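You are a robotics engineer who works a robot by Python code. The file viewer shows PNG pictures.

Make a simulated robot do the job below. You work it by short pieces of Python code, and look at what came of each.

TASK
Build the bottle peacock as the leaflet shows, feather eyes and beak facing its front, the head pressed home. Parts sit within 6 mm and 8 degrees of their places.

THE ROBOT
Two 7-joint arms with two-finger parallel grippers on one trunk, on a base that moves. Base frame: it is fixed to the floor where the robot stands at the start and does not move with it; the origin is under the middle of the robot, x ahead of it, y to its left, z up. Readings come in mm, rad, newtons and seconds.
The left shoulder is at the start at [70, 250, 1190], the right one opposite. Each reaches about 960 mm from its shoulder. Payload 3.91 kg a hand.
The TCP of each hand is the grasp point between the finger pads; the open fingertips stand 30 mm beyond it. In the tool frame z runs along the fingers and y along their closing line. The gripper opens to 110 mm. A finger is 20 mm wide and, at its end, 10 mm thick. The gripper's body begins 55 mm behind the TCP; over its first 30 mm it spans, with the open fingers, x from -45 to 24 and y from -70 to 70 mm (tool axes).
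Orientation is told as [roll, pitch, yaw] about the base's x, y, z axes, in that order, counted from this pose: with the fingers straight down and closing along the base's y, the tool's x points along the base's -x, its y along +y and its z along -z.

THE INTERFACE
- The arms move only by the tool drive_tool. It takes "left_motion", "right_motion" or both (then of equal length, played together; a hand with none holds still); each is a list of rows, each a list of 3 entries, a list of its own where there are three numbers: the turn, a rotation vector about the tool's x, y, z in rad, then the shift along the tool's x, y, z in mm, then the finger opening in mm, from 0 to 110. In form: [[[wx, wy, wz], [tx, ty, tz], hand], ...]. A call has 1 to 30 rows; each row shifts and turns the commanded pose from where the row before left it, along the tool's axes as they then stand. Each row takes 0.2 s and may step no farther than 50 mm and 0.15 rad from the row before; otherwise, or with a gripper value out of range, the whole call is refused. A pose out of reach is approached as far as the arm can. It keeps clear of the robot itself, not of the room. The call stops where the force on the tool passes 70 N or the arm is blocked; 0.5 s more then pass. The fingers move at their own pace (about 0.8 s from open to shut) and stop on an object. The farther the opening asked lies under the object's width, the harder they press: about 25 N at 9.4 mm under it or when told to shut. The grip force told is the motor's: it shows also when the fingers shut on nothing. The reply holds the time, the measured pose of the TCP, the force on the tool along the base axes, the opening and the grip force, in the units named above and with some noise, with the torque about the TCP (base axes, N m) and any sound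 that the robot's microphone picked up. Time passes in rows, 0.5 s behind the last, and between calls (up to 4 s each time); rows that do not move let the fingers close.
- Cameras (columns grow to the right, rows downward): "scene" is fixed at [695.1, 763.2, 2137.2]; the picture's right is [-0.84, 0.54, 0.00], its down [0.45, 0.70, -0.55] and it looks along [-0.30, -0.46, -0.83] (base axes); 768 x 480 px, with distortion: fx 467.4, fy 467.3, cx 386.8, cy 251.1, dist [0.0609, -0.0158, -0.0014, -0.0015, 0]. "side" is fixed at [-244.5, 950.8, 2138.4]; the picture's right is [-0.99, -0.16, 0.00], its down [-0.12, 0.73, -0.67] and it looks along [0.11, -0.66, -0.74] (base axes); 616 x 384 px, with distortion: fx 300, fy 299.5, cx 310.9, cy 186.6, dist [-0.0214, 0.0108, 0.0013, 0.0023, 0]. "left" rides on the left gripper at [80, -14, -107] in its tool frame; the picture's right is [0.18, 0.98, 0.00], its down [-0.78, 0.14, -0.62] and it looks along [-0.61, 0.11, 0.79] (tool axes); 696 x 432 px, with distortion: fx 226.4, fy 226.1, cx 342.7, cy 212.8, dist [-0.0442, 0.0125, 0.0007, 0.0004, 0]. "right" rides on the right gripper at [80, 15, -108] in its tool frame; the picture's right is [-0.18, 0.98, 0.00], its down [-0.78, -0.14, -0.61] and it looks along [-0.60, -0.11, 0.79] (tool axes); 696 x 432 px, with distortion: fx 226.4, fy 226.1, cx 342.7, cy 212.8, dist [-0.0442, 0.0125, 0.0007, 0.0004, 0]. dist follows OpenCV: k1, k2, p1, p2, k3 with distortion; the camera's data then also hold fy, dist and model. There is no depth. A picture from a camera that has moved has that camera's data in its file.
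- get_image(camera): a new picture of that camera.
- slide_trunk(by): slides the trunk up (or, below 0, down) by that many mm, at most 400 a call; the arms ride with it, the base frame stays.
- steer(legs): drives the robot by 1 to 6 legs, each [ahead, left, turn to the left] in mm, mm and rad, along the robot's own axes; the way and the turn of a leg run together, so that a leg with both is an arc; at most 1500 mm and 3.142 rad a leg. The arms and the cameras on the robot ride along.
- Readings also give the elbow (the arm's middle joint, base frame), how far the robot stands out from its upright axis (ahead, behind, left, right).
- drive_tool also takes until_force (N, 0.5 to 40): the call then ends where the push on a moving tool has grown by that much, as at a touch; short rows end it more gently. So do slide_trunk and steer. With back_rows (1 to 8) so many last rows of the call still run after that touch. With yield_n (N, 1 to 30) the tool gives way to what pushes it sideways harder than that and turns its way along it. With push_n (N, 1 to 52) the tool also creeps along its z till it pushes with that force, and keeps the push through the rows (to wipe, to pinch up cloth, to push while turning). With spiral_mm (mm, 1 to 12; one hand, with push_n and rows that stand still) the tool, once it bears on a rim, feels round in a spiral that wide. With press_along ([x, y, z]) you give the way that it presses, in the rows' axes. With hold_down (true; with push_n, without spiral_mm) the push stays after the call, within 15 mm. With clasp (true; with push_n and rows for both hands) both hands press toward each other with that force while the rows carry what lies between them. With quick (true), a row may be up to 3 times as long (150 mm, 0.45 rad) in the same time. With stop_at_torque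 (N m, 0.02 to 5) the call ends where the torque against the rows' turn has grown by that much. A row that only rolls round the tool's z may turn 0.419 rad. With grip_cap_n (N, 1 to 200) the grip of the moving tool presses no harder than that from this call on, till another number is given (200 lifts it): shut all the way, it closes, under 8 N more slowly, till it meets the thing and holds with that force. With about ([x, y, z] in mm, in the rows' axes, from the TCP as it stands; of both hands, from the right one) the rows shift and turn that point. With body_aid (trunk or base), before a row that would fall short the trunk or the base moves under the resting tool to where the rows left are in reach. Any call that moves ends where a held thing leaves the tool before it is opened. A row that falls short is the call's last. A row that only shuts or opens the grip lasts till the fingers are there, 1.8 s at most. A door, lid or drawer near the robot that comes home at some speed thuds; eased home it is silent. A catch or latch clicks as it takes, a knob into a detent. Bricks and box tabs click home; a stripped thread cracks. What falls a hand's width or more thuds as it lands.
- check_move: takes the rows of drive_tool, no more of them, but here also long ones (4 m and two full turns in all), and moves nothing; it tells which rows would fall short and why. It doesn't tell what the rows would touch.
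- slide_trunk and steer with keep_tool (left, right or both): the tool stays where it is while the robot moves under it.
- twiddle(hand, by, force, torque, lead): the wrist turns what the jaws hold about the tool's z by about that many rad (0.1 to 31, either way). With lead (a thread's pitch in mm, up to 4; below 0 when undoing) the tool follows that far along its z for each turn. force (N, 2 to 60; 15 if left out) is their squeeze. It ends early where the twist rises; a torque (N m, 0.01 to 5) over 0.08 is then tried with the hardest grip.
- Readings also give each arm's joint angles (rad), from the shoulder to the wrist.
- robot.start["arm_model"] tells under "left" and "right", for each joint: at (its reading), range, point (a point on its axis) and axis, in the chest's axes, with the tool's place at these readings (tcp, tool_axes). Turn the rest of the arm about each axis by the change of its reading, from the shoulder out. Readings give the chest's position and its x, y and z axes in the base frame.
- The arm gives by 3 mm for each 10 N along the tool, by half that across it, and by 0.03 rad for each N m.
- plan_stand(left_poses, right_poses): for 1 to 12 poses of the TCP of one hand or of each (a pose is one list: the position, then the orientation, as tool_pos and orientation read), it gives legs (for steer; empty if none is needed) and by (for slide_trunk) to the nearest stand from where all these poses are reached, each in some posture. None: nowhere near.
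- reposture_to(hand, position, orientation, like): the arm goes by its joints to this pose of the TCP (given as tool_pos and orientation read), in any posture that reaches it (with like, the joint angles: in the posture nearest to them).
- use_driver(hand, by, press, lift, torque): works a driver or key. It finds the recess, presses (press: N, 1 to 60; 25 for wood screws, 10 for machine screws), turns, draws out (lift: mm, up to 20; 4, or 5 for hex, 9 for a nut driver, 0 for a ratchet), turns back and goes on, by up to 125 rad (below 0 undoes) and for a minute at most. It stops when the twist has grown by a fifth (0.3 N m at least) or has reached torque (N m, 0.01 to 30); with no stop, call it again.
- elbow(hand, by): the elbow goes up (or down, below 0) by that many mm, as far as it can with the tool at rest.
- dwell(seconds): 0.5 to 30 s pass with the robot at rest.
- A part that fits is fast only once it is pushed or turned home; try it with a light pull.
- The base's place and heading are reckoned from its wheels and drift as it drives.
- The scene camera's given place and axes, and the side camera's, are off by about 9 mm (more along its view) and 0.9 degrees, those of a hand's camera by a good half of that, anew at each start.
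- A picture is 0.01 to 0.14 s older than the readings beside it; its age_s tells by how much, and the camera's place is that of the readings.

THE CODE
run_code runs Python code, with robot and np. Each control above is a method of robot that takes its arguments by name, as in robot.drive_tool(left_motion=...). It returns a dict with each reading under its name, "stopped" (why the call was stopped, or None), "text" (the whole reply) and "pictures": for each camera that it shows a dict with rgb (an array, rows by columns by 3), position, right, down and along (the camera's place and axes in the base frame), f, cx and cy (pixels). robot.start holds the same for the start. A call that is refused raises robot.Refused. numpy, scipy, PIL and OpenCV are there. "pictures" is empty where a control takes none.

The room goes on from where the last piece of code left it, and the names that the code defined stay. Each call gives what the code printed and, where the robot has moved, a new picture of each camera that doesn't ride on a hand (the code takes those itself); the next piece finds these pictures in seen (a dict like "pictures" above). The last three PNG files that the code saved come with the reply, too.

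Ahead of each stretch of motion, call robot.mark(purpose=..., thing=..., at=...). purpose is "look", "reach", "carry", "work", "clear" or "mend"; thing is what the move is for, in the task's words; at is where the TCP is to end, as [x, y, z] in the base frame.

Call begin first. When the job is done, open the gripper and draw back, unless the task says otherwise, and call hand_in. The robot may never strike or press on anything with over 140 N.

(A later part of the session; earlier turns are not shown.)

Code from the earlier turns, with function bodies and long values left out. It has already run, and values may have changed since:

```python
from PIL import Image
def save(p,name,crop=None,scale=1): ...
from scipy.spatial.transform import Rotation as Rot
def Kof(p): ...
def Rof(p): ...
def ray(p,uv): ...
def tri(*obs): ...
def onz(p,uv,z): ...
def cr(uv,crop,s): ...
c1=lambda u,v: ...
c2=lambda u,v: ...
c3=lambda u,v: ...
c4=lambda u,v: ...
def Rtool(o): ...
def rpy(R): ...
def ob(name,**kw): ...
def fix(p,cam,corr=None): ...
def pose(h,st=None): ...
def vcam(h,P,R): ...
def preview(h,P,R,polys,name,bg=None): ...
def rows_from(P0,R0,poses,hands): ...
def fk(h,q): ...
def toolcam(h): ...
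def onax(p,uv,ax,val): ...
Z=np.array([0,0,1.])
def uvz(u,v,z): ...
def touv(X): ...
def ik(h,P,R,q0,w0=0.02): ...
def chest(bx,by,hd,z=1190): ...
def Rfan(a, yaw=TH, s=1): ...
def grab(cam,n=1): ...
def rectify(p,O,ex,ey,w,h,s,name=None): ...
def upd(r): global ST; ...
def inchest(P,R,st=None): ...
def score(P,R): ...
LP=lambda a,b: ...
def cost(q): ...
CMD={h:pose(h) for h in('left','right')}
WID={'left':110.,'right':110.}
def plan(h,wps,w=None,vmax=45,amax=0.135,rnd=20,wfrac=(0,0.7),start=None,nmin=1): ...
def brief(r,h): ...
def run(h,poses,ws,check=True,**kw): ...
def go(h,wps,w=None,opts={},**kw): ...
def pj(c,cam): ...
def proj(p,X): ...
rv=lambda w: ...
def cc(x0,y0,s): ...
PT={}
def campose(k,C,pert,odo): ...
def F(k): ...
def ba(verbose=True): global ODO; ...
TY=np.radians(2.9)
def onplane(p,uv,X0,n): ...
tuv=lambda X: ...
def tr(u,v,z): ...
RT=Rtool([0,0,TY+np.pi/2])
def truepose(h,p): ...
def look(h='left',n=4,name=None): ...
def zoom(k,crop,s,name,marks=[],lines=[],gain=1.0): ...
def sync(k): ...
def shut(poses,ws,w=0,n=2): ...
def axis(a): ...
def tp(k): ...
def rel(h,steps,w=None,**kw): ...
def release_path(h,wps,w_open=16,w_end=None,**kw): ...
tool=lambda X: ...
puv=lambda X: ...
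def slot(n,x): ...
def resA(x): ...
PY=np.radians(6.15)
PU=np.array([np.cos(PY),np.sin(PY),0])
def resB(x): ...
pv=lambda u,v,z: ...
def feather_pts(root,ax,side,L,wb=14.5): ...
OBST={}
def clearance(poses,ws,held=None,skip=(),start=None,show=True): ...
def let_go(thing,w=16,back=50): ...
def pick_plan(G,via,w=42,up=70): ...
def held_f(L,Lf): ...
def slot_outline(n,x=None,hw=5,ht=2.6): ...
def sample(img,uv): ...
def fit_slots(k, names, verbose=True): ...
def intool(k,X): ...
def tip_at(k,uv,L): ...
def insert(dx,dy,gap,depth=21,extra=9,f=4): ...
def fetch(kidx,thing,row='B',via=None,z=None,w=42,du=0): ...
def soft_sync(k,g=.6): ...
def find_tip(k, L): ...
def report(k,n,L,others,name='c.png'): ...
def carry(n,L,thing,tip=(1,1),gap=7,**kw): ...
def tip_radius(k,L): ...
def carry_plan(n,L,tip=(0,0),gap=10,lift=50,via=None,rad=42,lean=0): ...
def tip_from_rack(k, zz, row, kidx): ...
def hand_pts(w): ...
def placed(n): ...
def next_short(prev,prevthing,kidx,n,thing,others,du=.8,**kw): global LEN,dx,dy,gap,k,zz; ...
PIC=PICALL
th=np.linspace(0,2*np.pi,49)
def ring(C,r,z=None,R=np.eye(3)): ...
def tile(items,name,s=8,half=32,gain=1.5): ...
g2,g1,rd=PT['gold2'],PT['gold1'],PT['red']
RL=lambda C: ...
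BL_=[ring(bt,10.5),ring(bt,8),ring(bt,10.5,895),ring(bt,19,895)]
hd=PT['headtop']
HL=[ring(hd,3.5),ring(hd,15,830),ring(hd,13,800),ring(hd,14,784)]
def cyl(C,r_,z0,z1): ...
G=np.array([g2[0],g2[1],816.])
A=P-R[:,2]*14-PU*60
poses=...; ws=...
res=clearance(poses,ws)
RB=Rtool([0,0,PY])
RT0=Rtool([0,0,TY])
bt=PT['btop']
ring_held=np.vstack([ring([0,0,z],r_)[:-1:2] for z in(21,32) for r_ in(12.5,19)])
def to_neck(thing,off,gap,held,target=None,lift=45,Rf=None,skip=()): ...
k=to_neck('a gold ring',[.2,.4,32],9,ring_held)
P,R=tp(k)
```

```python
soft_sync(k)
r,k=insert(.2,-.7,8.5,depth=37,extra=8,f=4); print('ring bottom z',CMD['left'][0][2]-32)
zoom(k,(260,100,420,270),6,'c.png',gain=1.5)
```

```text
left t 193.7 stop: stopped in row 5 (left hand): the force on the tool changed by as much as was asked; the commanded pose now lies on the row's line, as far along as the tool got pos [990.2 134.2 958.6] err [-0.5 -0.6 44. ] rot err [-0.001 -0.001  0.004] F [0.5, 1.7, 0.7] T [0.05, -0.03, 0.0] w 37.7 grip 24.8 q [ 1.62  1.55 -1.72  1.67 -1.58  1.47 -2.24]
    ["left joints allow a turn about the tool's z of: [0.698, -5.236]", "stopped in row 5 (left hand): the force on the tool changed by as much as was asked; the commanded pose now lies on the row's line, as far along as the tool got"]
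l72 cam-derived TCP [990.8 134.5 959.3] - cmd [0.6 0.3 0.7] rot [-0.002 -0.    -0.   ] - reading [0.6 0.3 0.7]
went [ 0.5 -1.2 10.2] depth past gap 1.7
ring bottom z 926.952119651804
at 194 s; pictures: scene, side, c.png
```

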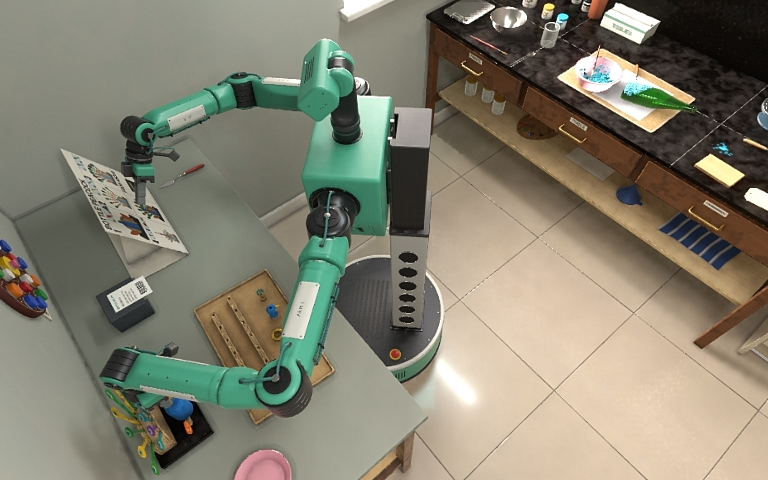

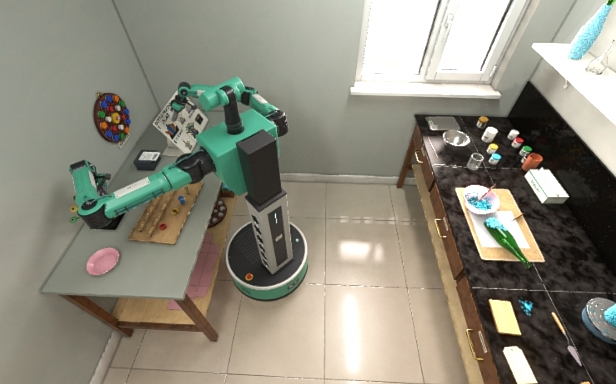

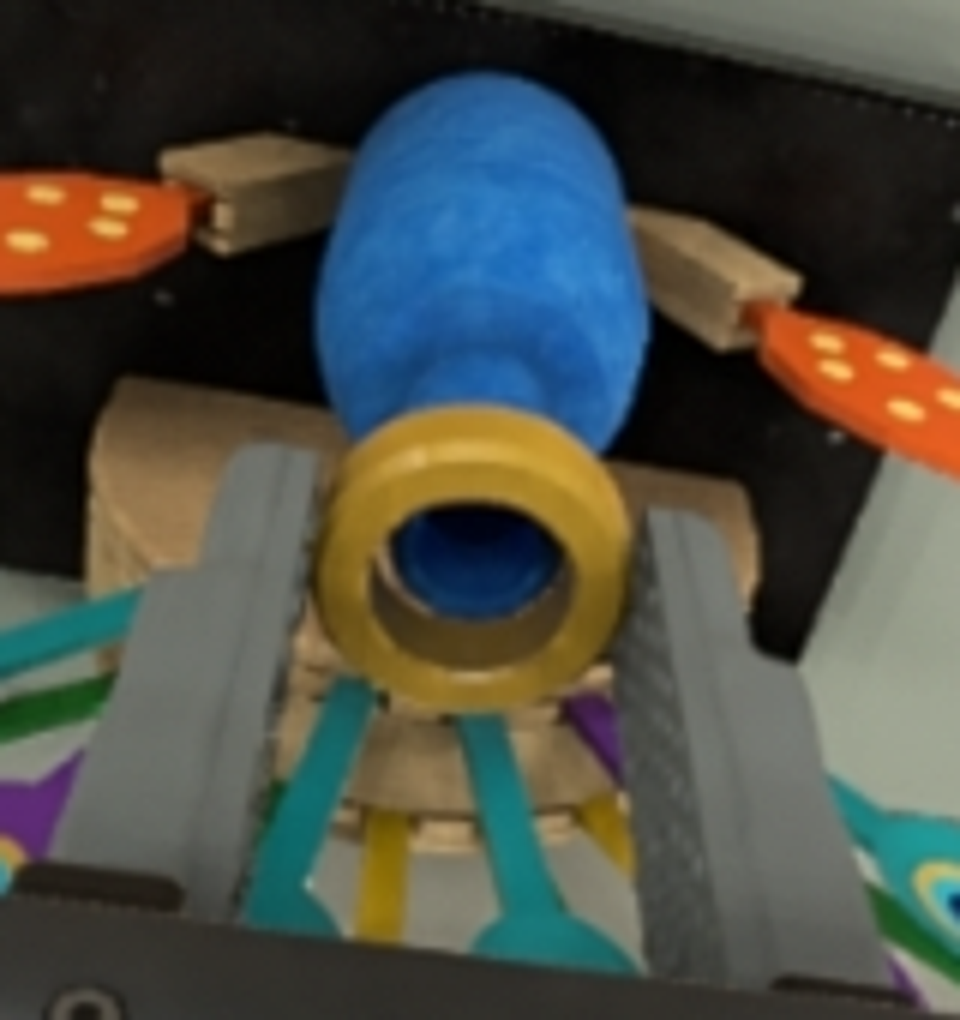

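```python
print(CMD['left'], WID)
print(pose('left'))
```

```text
(array([990.722, 134.885, 958.952]), array([[-0.994, -0.108,  0.   ],
       [-0.108,  0.994, -0.002],
       [-0.   , -0.002, -1.   ]])) {'left': 25.0, 'right': 6.0}
(array([990.2, 134.2, 958.6]), array([[-0.994, -0.112,  0.001],
       [-0.112,  0.994, -0.003],
       [-0.001, -0.003, -1.   ]]))
at 194 s; pictures: none, as the robot has not moved
```

```python
k=look(n=8)
P,R=PIC[k][1]['tool']
print(intool(k,bt))
c=proj(F(k),bt); print(c)
cx,cy=int(c[0]),int(c[1])
rc=P+R@np.array([.2,.4,20.7])
zoom(k,(cx-45,cy-45,cx+45,cy+35),10,'a.png',gain=1.2)
zoom(k,(cx-45,cy-45,cx+45,cy+35),10,'b.png',lines=[ring(bt,11,bt[2]),ring(bt,8,bt[2]),ring(rc,12,rc[2]),ring(rc,19,rc[2])],gain=1.2)
p=grab('right',6); save(p,'c.png',(470,0,620,135),6)
```

```text
l73 cam-derived TCP [990.8 134.5 959.3] - cmd [ 0.  -0.4  0.4] rot [-0.003 -0.001  0.003] - reading [0.6 0.3 0.7]
[ 0.579  1.421 30.707]
[339.845 190.177]
at 194 s; pictures: a.png, b.png, c.png
```

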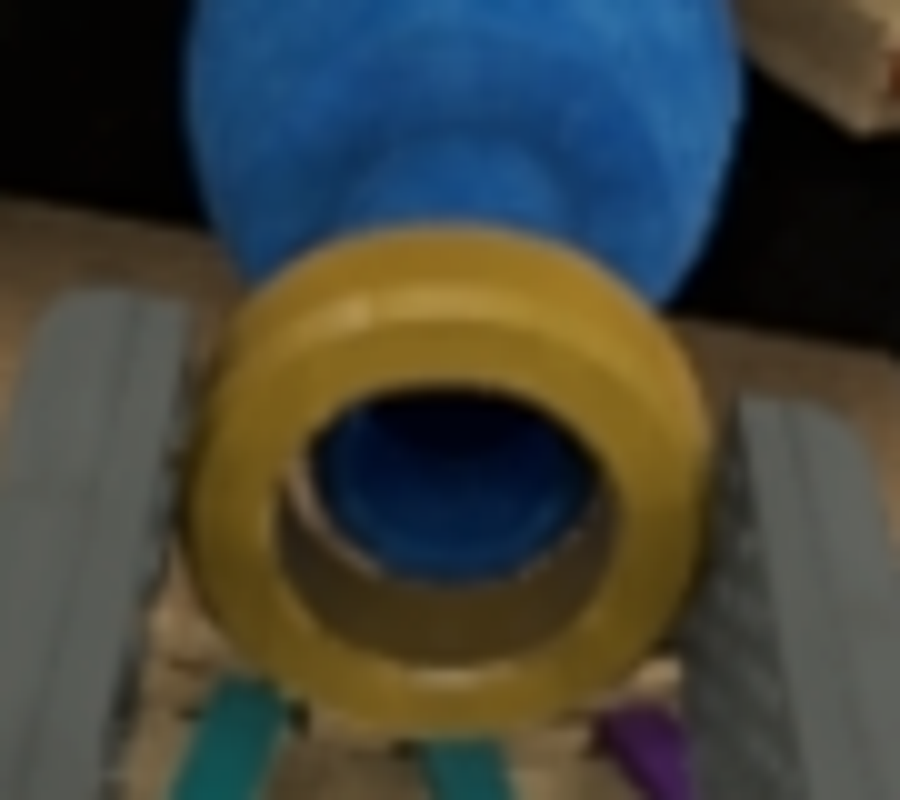

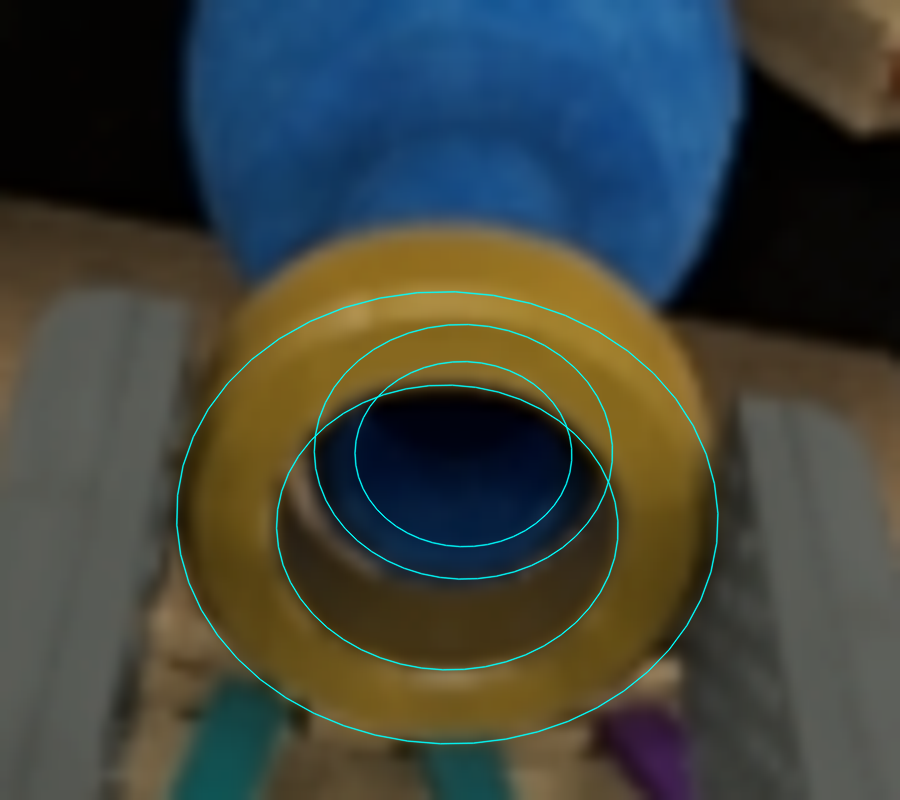

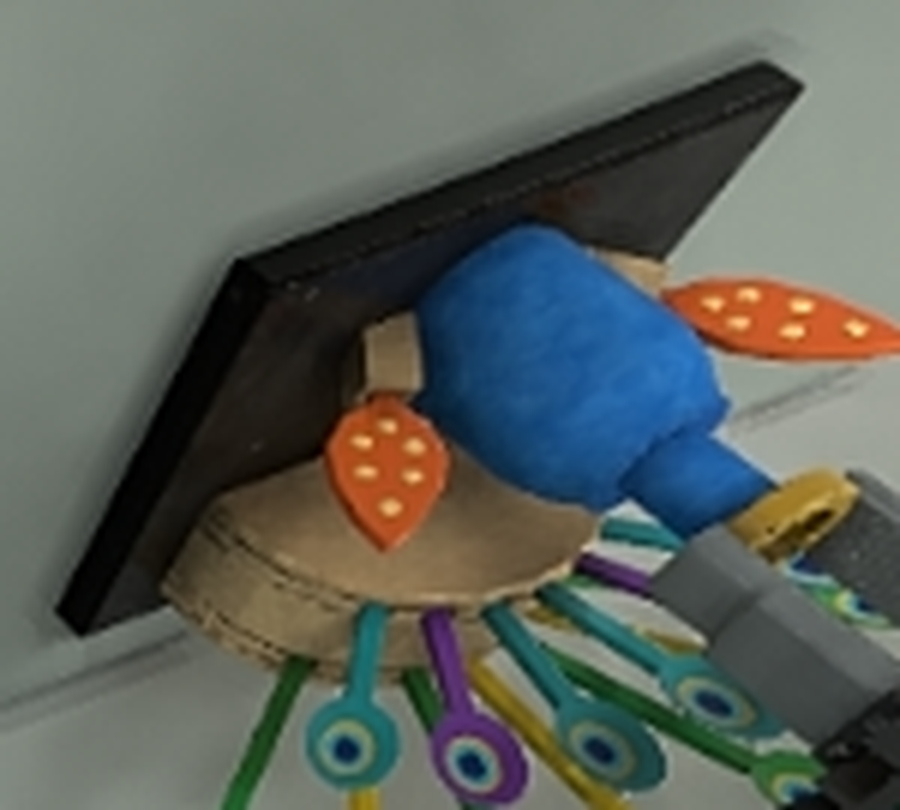

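```python
P,R=CMD['left']
robot.mark(purpose='carry',thing='gold ring',at=[990,136,923])
CMD['left']=((pose('left')[0]+PIC[k][1]['tool'][0])/2,R)
steps=[(.15,.9,0),(0,0,2),(0,0,2),(0,0,3)]+[(0,0,4.5)]*5+[(0,0,2)]*6
r=rel('left',steps,until_force=5); k=look()
P,R=PIC[k][1]['tool']; print(intool(k,bt), 'ring bottom z',P[2]-32)
c=proj(F(k),bt); cx,cy=int(c[0]),int(c[1])
zoom(k,(cx-55,cy-75,cx+55,cy+35),8,'a.png',gain=1.2)
p=grab('right',6); save(p,'c.png',(520,20,640,135),7)
```

```text
left t 195.7 stop: stopped in row 7 (left hand): the force on the tool changed by as much as was asked; the commanded pose now lies on the row's line, as far along as the tool got pos [990.4 136.1 944.4] err [ 0.1  1.  26.9] rot err [-0.003 -0.003  0.004] F [0.2, 0.2, 0.5] T [0.01, 0.02, -0.03] w 37.7 grip 24.5 q [ 1.6   1.55 -1.73  1.67 -1.58  1.44 -2.24]
    ["left joints allow a turn about the tool's z of: [0.698, -5.236]", "stopped in row 7 (left hand): the force on the tool changed by as much as was asked; the commanded pose now lies on the row's line, as far along as the tool got"]
l74 cam-derived TCP [990.6 134.9 945.7] - cmd [ 0.2 -1.2  1.3] rot [ 0.     0.002 -0.002] - reading [ 0.2 -1.2  1.3]
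[ 0.446  0.904 17.116] ring bottom z 913.7127636590901
at 196 s; pictures: scene, side, a.png, c.png
```

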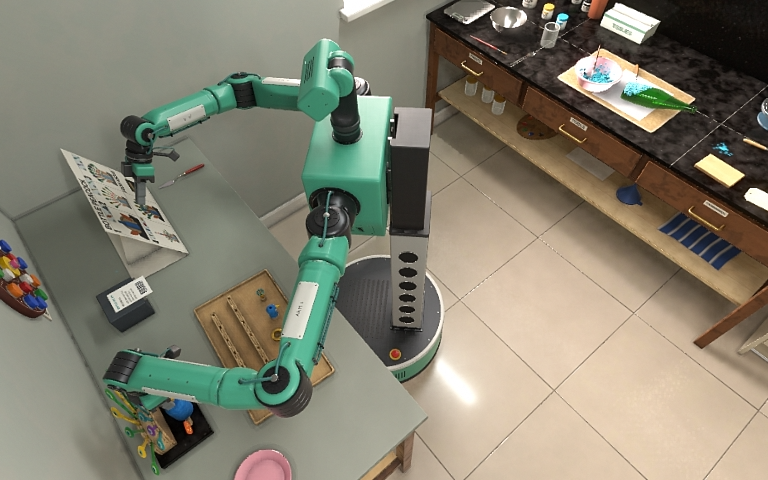

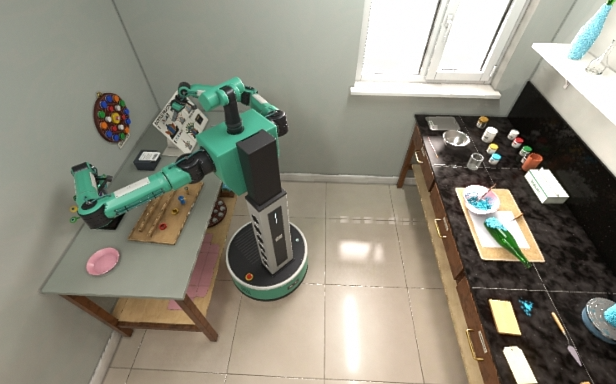

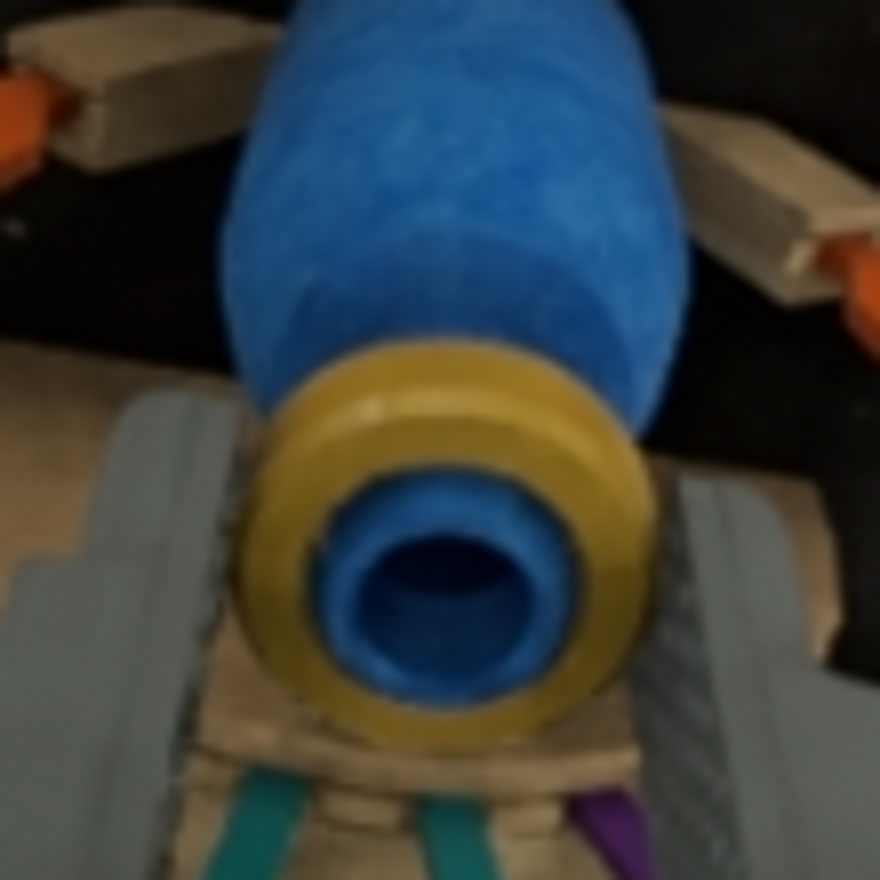

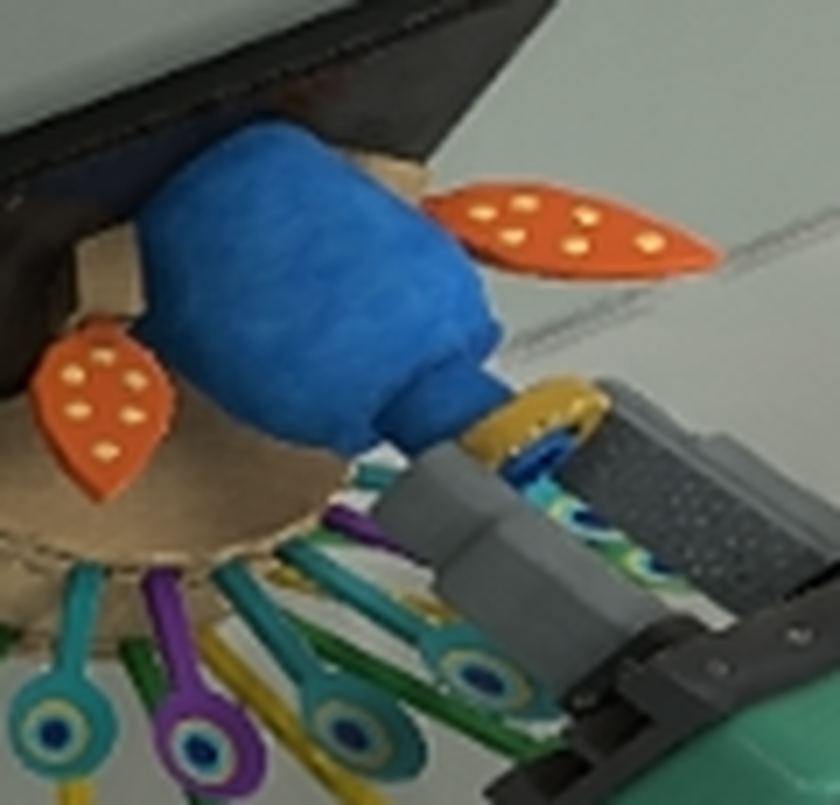

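```python
P,R=CMD['left']
CMD['left']=((pose('left')[0]+PIC[k][1]['tool'][0])/2,RB)
steps=[(0,.1,4)]+[(0,0,4)]*3+[(0,0,2)]*6
r=rel('left',steps,until_force=8); k=look()
P,R=PIC[k][1]['tool']; print(intool(k,bt), 'ring bottom z',P[2]-32)
c=proj(F(k),bt); cx,cy=int(c[0]),int(c[1])
zoom(k,(cx-65,cy-105,cx+65,cy+35),6,'a.png',gain=1.2)
p=grab('right',6); save(p,'c.png',(520,20,640,135),7)
```

```text
left t 198.4 stop: stopped in row 10 (left hand): the force on the tool changed by as much as was asked; the commanded pose now lies on the row's line, as far along as the tool got pos [990.4 134.7 922.8] err [-0.1 -0.9  5.7] rot err [-0.003 -0.005  0.005] F [2.0, 0.3, 1.4] T [0.03, 0.02, -0.01] w 37.7 grip 25.2 q [ 1.56  1.54 -1.74  1.66 -1.59  1.38 -2.24]
    ["left joints allow a turn about the tool's z of: [0.698, -5.236]", "stopped in row 10 (left hand): the force on the tool changed by as much as was asked; the commanded pose now lies on the row's line, as far along as the tool got"]
l75 cam-derived TCP [988.8 135.4 924. ] - cmd [-1.6  0.7  1.2] rot [ 0.001  0.004 -0.001] - reading [-1.6  0.7  1.2]
[-1.339  0.071 -4.553] ring bottom z 892.0385272097371
at 198 s; pictures: scene, side, a.png, c.png
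```

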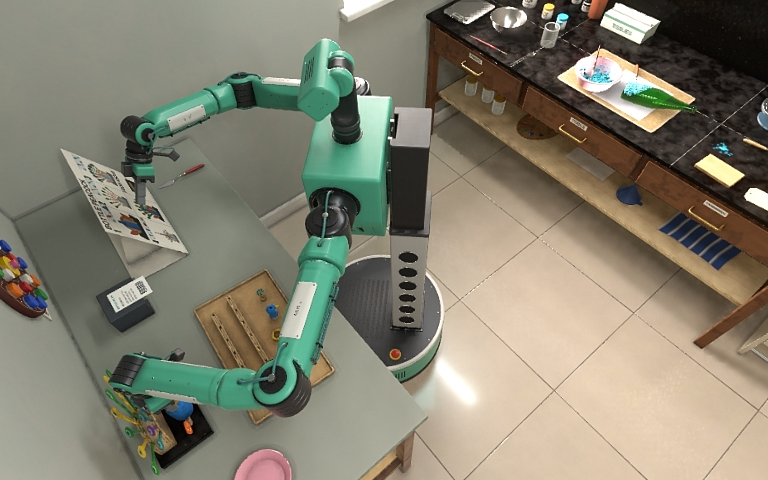

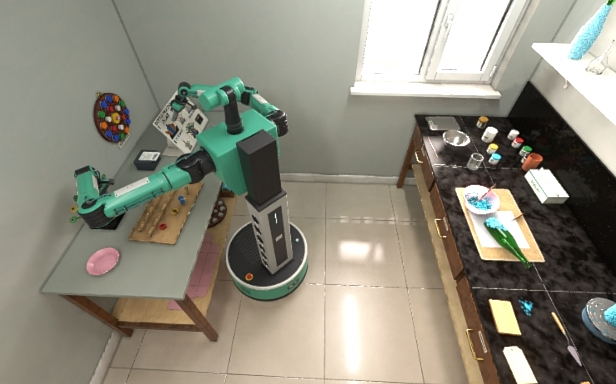

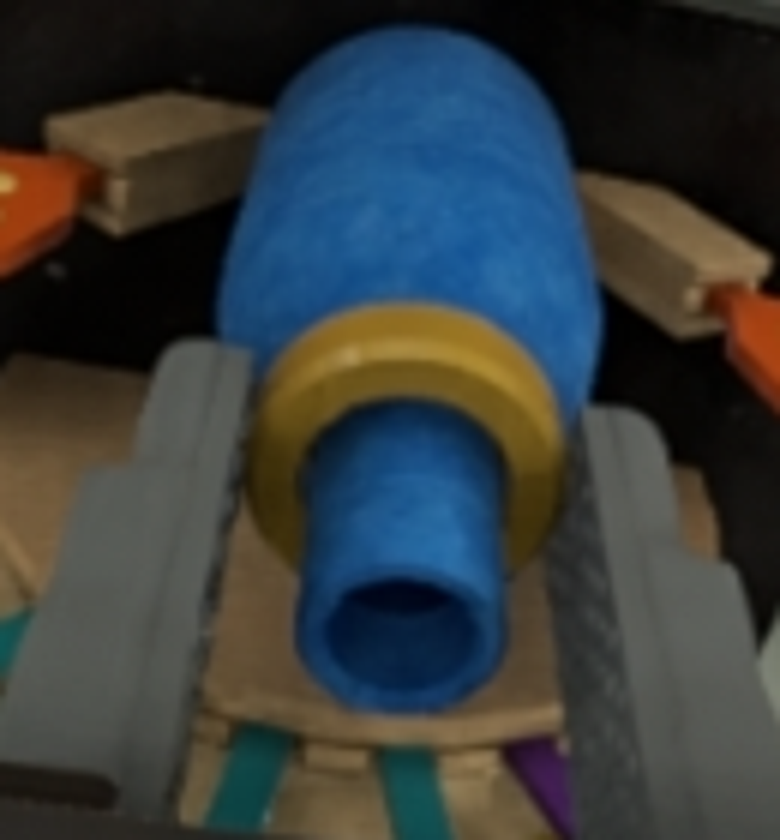

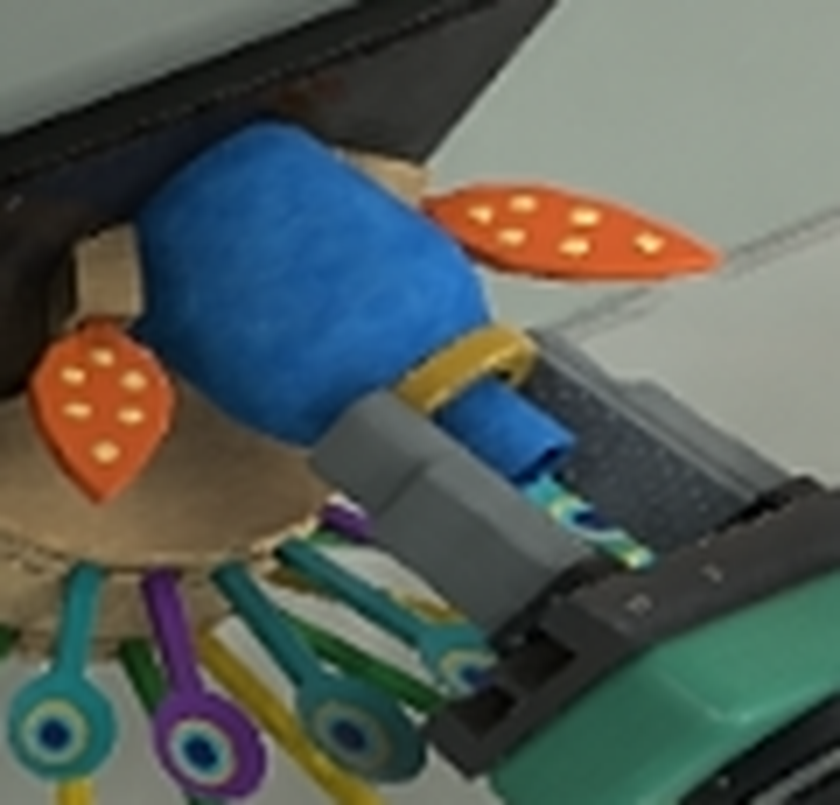

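```python
CMD['left']=((pose('left')[0]+PIC[k][1]['tool'][0])/2,CMD['left'][1])
print(list(OBST.keys()))
r=let_go('gold ring',52,52)
P0,R0=CMD['left']
g=np.array([rd[0],rd[1],816.]); hov=g+Z*30
M=(P0+hov)/2; M[2]=965
poses,ws=plan('left',[(P0-PU*45+Z*8,R0),(M,RT0),(hov+Z*35,RT0),(hov,RT0)],w=56,rnd=25)
res=clearance(poses,ws); assert all(v[0]>5 for v in res.values())
robot.mark(purpose='reach',thing='red ring',at=g.round().tolist())
r=run('left',poses,ws); k=look()
rc=np.array([rd[0],rd[1],795.]); c=proj(F(k),rc); cx,cy=int(c[0]),int(c[1]); print(intool(k,rc))
zoom(k,(cx-45,cy-40,cx+45,cy+40),9,'a.png',lines=[ring(rc,12,795),ring(rc,18,795),ring(rc,19,784)],gain=1.2)
save(PIC[k][1],'b.png')
p=grab('right',6); save(p,'c.png',(490,0,640,135),6)
```

```text
['bottle', 'arch', 'wR', 'wL', 'racks', 'box', 'pB6', 'pB5', 'pB4', 'pB3', 'pB2', 'pB1', 'pB0', 'pF5', 'pF4', 'pF3', 'pF2', 'pF1', 'pF0', 'head', 'crest']
left t 199.9 stop: None pos [989.5 134.8 974.6] err [ 0.2 -0.4 -0.8] rot err [-0.     0.002 -0.   ] F [0.3, 0.4, -0.2] T [-0.02, -0.03, 0.02] w 51.6 grip 0.0 q [ 1.61  1.56 -1.66  1.68 -1.58  1.51 -2.24]
    ["left joints allow a turn about the tool's z of: [0.698, -5.236]"]
clear {}
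left t 202.4 stop: None pos [696.3 174.3 845.4] err [ 2.   3.  -0.6] rot err [ 0.006  0.001 -0.001] F [-0.2, -1.1, -0.3] T [0.0, 0.0, 0.01] w 55.7 grip 0.1 q [ 1.48  2.02 -2.1   2.43 -2.04  1.16 -1.92]
    ["left joints allow a turn about the tool's z of: [1.047, -5.236]"]
l76 cam-derived TCP [695.6 173.5 846.6] - cmd [1.2 2.2 0.6] rot [ 0.007  0.002 -0.001] - reading [-0.7 -0.8  1.2]
[ 1.219 -2.545 51.537]
at 202 s; pictures: scene, side, a.png, b.png, c.png
```

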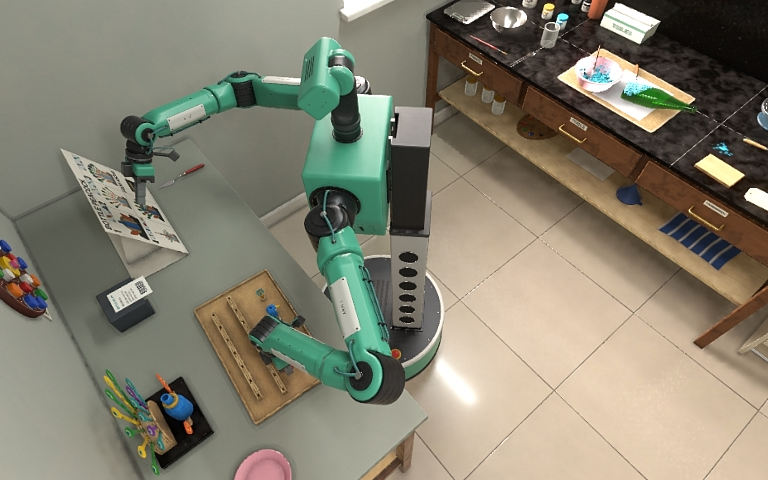

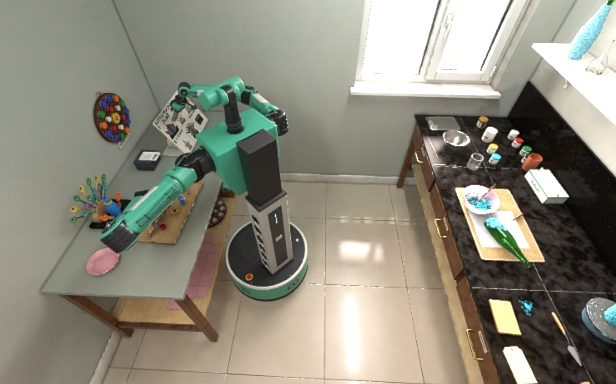

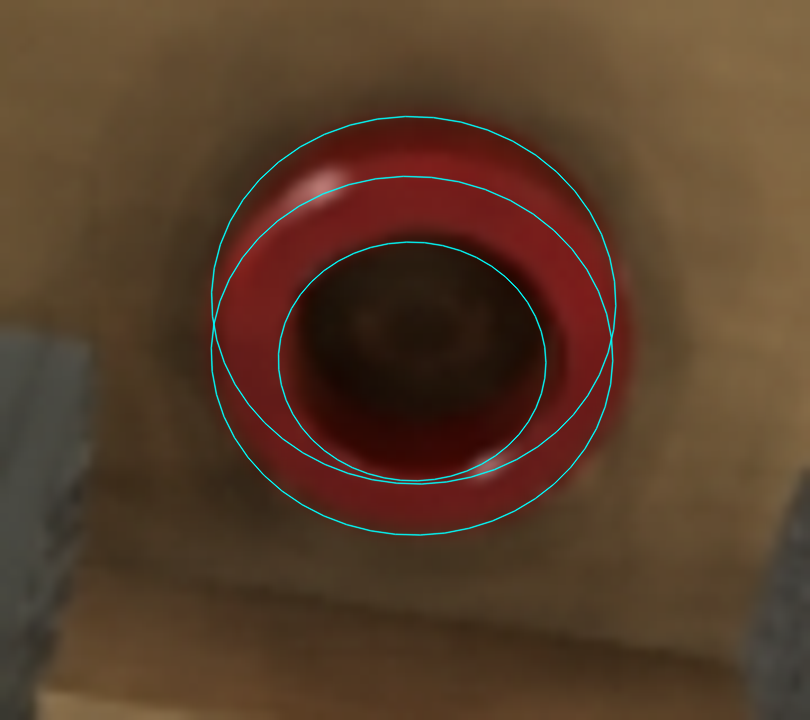

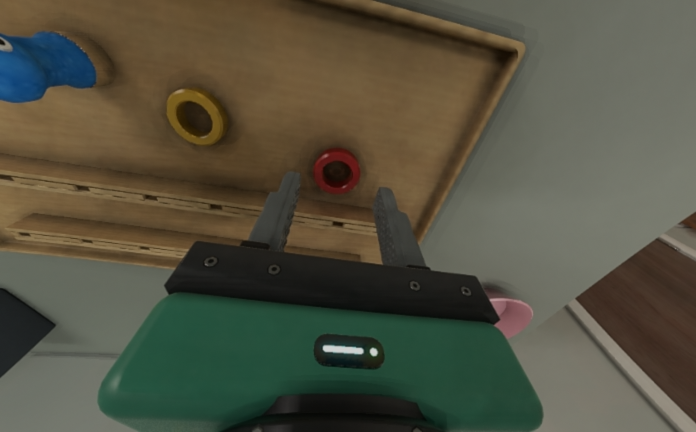

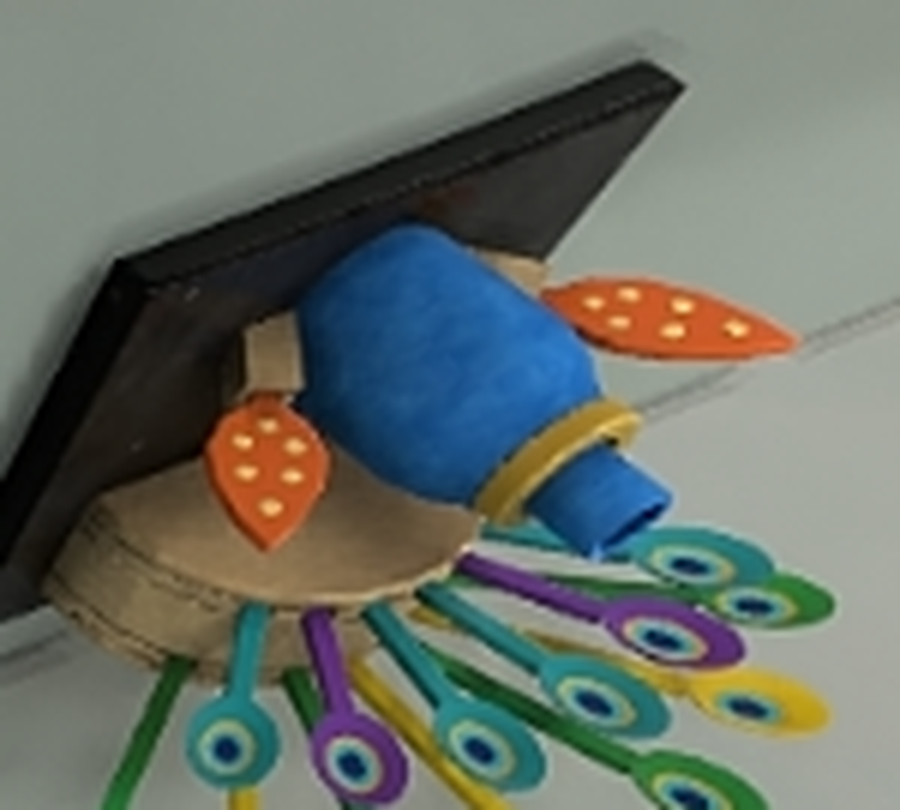

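```python
x0,y0=cx-45,cy-40
X=onz(F(k),np.array([x0+(425+.5)/9-.5,y0+(353+.5)/9-.5]),795); t=intool(k,X); print(X,t)
soft_sync(k,1.0)
P,R=CMD['left']
tgt=P+R@np.array([t[0],t[1],0]); tgt[2]=816
poses,ws=plan('left',[(tgt,RT0)],w=56,vmax=18); poses,ws=shut(poses,ws,25,2)
r=run('left',poses,ws); k=look()
P,R=PIC[k][1]['tool']; rc=P+R@np.array([.2,.4,20.7]); c=proj(F(k),rc); cx,cy=int(c[0]),int(c[1])
zoom(k,(cx-45,cy-40,cx+45,cy+40),9,'a.png',lines=[ring(rc,12,rc[2]),ring(rc,19,rc[2])],gain=1.3)
```

```text
[692.845 172.147 795.   ] [ 2.673 -1.597 51.547]
left t 203.9 stop: None pos [692.9 170.2 815.5] err [-0.4 -2.  -0.5] rot err [-0.006  0.003 -0.002] F [0.3, -1.0, -0.7] T [-0.02, 0.01, 0.02] w 37.3 grip 25.2 q [ 1.47  1.97 -2.2   2.39 -2.12  1.06 -1.87]
    ["left joints allow a turn about the tool's z of: [1.222, -5.236]"]
l77 cam-derived TCP [692.5 171.1 815.6] - cmd [-0.8 -1.1 -0.4] rot [-0.008  0.004 -0.002] - reading [-0.4  0.9  0.1]
at 204 s; pictures: scene, side, a.png
```

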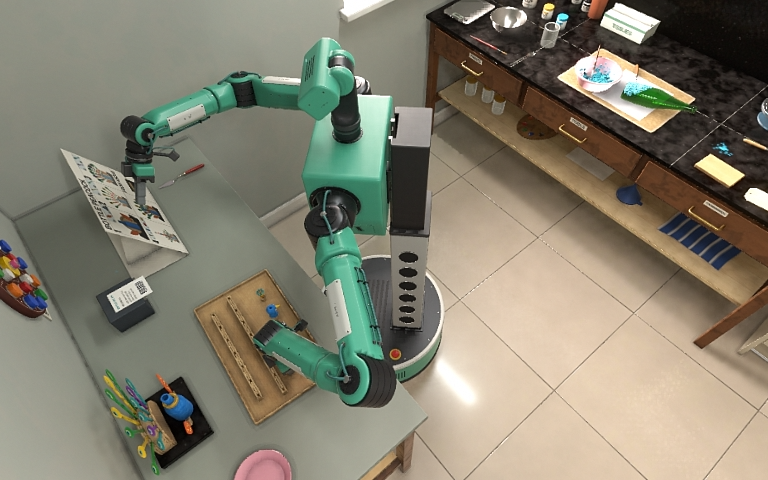

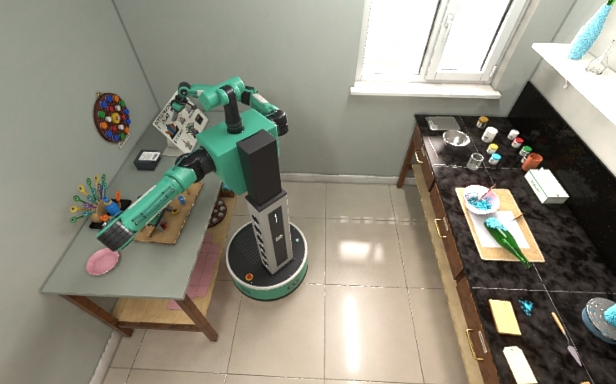

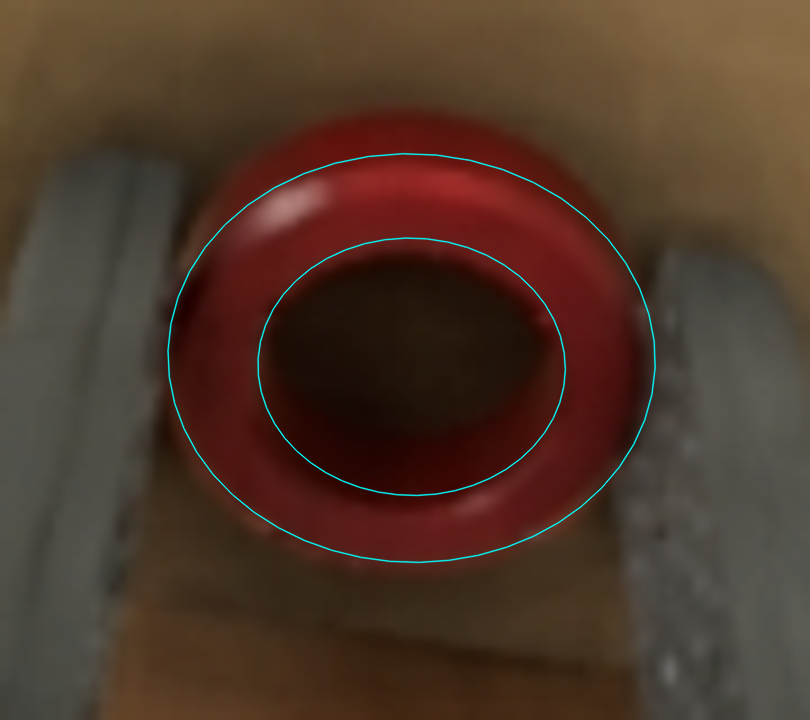

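```python
soft_sync(k,.6)
k=to_neck('red ring',(-.5,.1,31.6),6,ring_held)
P,R=PIC[k][1]['tool']; print(intool(k,bt))
rc=P+R@np.array([-.5,.1,20.7]); c=proj(F(k),rc); cx,cy=int(c[0]),int(c[1])
zoom(k,(cx-45,cy-55,cx+45,cy+30),10,'a.png',gain=1.3)
zoom(k,(cx-45,cy-55,cx+45,cy+30),10,'b.png',lines=[ring(bt,11,bt[2]),ring(bt,8,bt[2]),ring(rc,12,rc[2]),ring(rc,19,rc[2]-5)],gain=1.3)
p=grab('right',6); save(p,'c.png',(520,20,640,135),7)
```

```text
clear {('hand', 'bottle'): (8.3, 10), ('held', 'bottle'): (6.2, 10), ('held', 'racks'): (16.8, 1)}
left t 206.6 stop: None pos [991.8 132.5 965. ] err [ 2.2 -3.  -1.2] rot err [ 0.001  0.004 -0.007] F [-0.6, 0.0, -0.9] T [-0.03, 0.04, 0.01] w 37.3 grip 25.3 q [ 1.56  1.55 -1.64  1.67 -1.58  1.49 -2.25]
    ["left joints allow a turn about the tool's z of: [0.698, -5.236]"]
l78 cam-derived TCP [991.5 134.1 965. ] - cmd [ 1.9 -1.4 -1.2] rot [ 0.002  0.003 -0.006] - reading [-0.3  1.6  0. ]
[ 1.201  1.634 36.423]
at 207 s; pictures: scene, side, a.png, b.png, c.png
```

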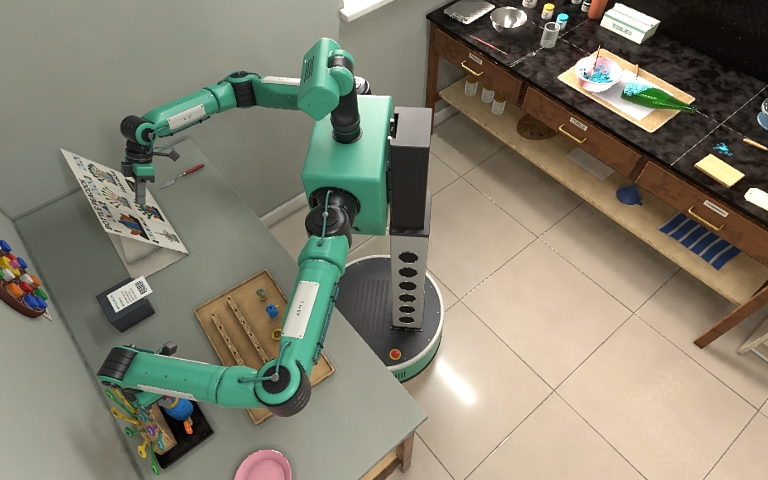

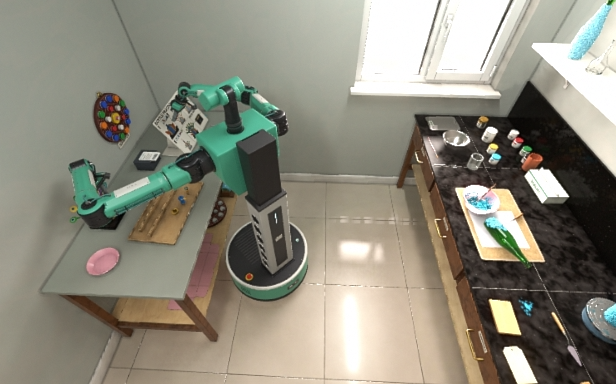

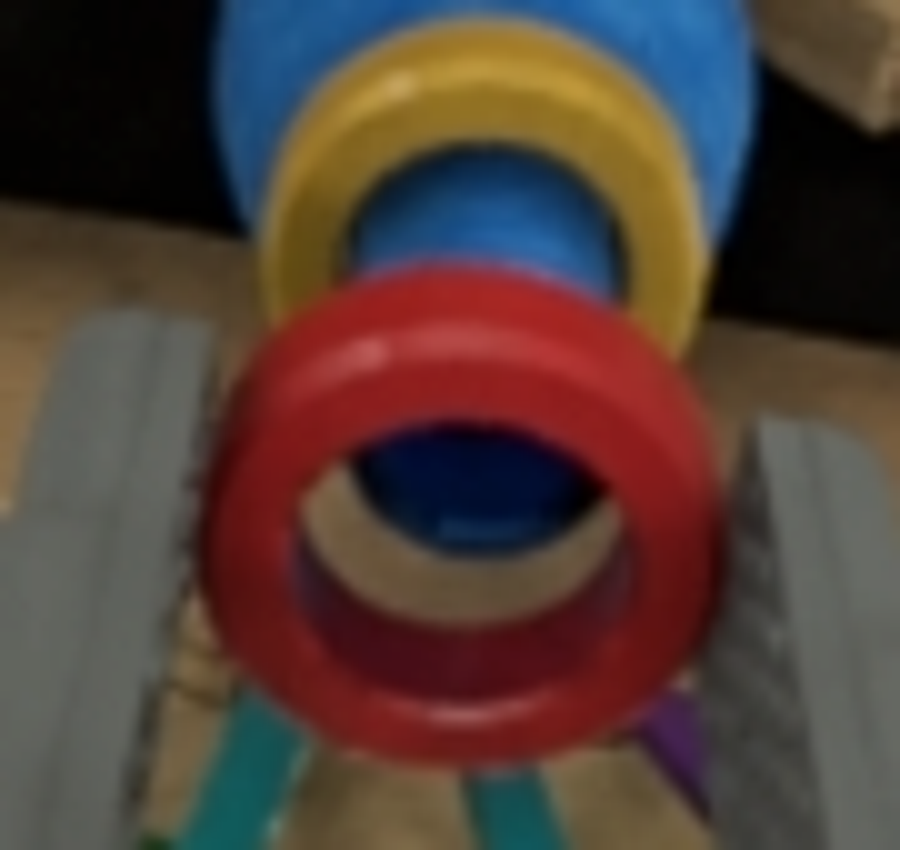

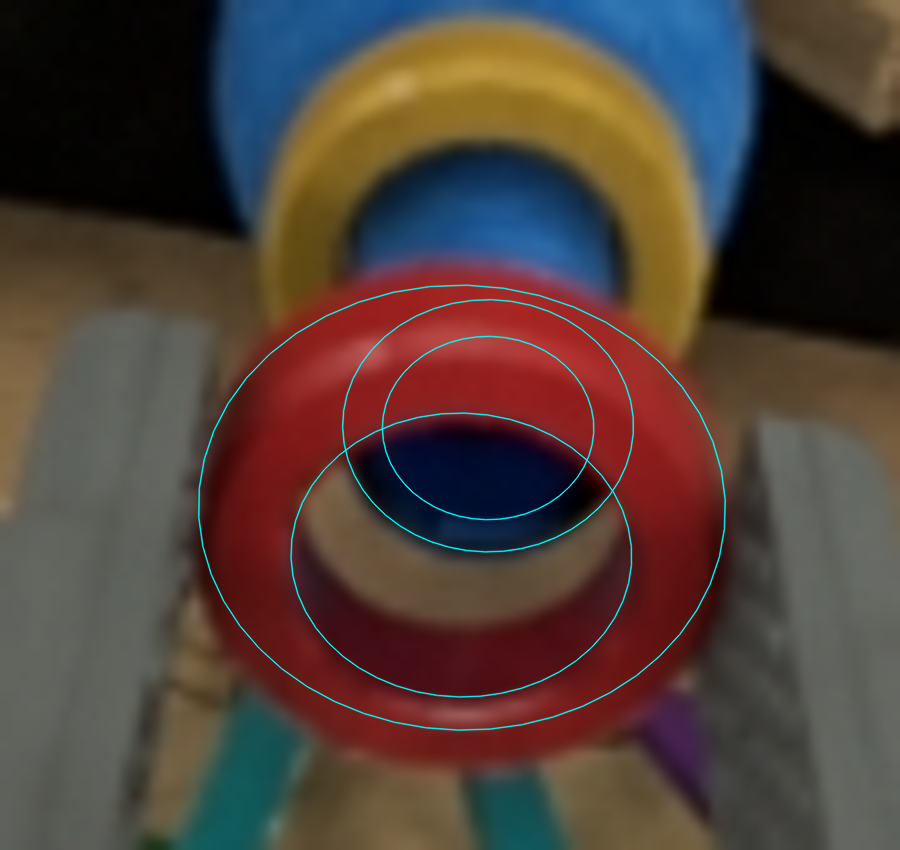

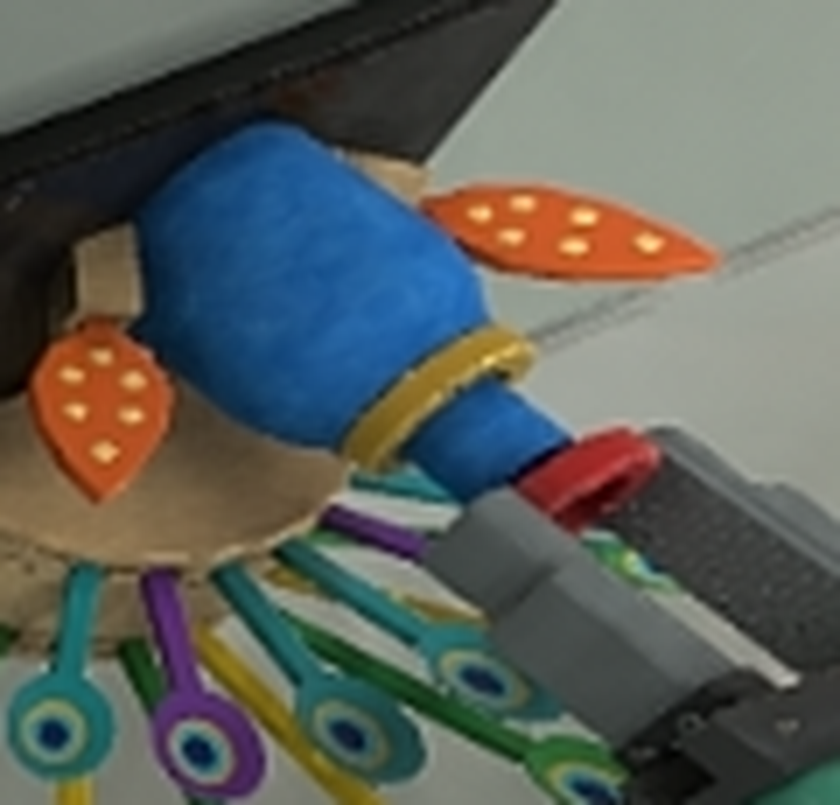

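```python
soft_sync(k,.8)
robot.mark(purpose='carry',thing='red ring',at=[990,136,934])
r,k=insert(1.8,1.5,4.3,depth=27,extra=6,f=8)
P,R=PIC[k][1]['tool']; print(intool(k,bt), 'ring bottom z',P[2]-31.6)
c=proj(F(k),bt); cx,cy=int(c[0]),int(c[1])
zoom(k,(cx-65,cy-95,cx+65,cy+35),6,'a.png',gain=1.2)
p=grab('right',6); save(p,'c.png',(520,20,640,135),7)
```

```text
left t 209.6 stop: stopped in row 13 (left hand): the force on the tool changed by as much as was asked; the commanded pose now lies on the row's line, as far along as the tool got pos [989.2 136.  936.4] err [-0.   0.9  9.5] rot err [-0.003 -0.002 -0.004] F [3.0, -0.8, -1.0] T [0.03, -0.03, 0.02] w 36.4 grip 24.9 q [ 1.51  1.55 -1.66  1.67 -1.59  1.41 -2.25]
    ["left joints allow a turn about the tool's z of: [0.698, -5.236]", "stopped in row 13 (left hand): the force on the tool changed by as much as was asked; the commanded pose now lies on the row's line, as far along as the tool got"]
l79 cam-derived TCP [988.8 135.6 936.5] - cmd [-0.4 -0.4  0.1] rot [0.001 0.    0.001] - reading [-0.4 -0.4  0.1]
went [ 2.   2.3 28.8] depth past gap 24.5
[-1.247 -0.076  7.95 ] ring bottom z 904.9424594241705
at 210 s; pictures: scene, side, a.png, c.png
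```

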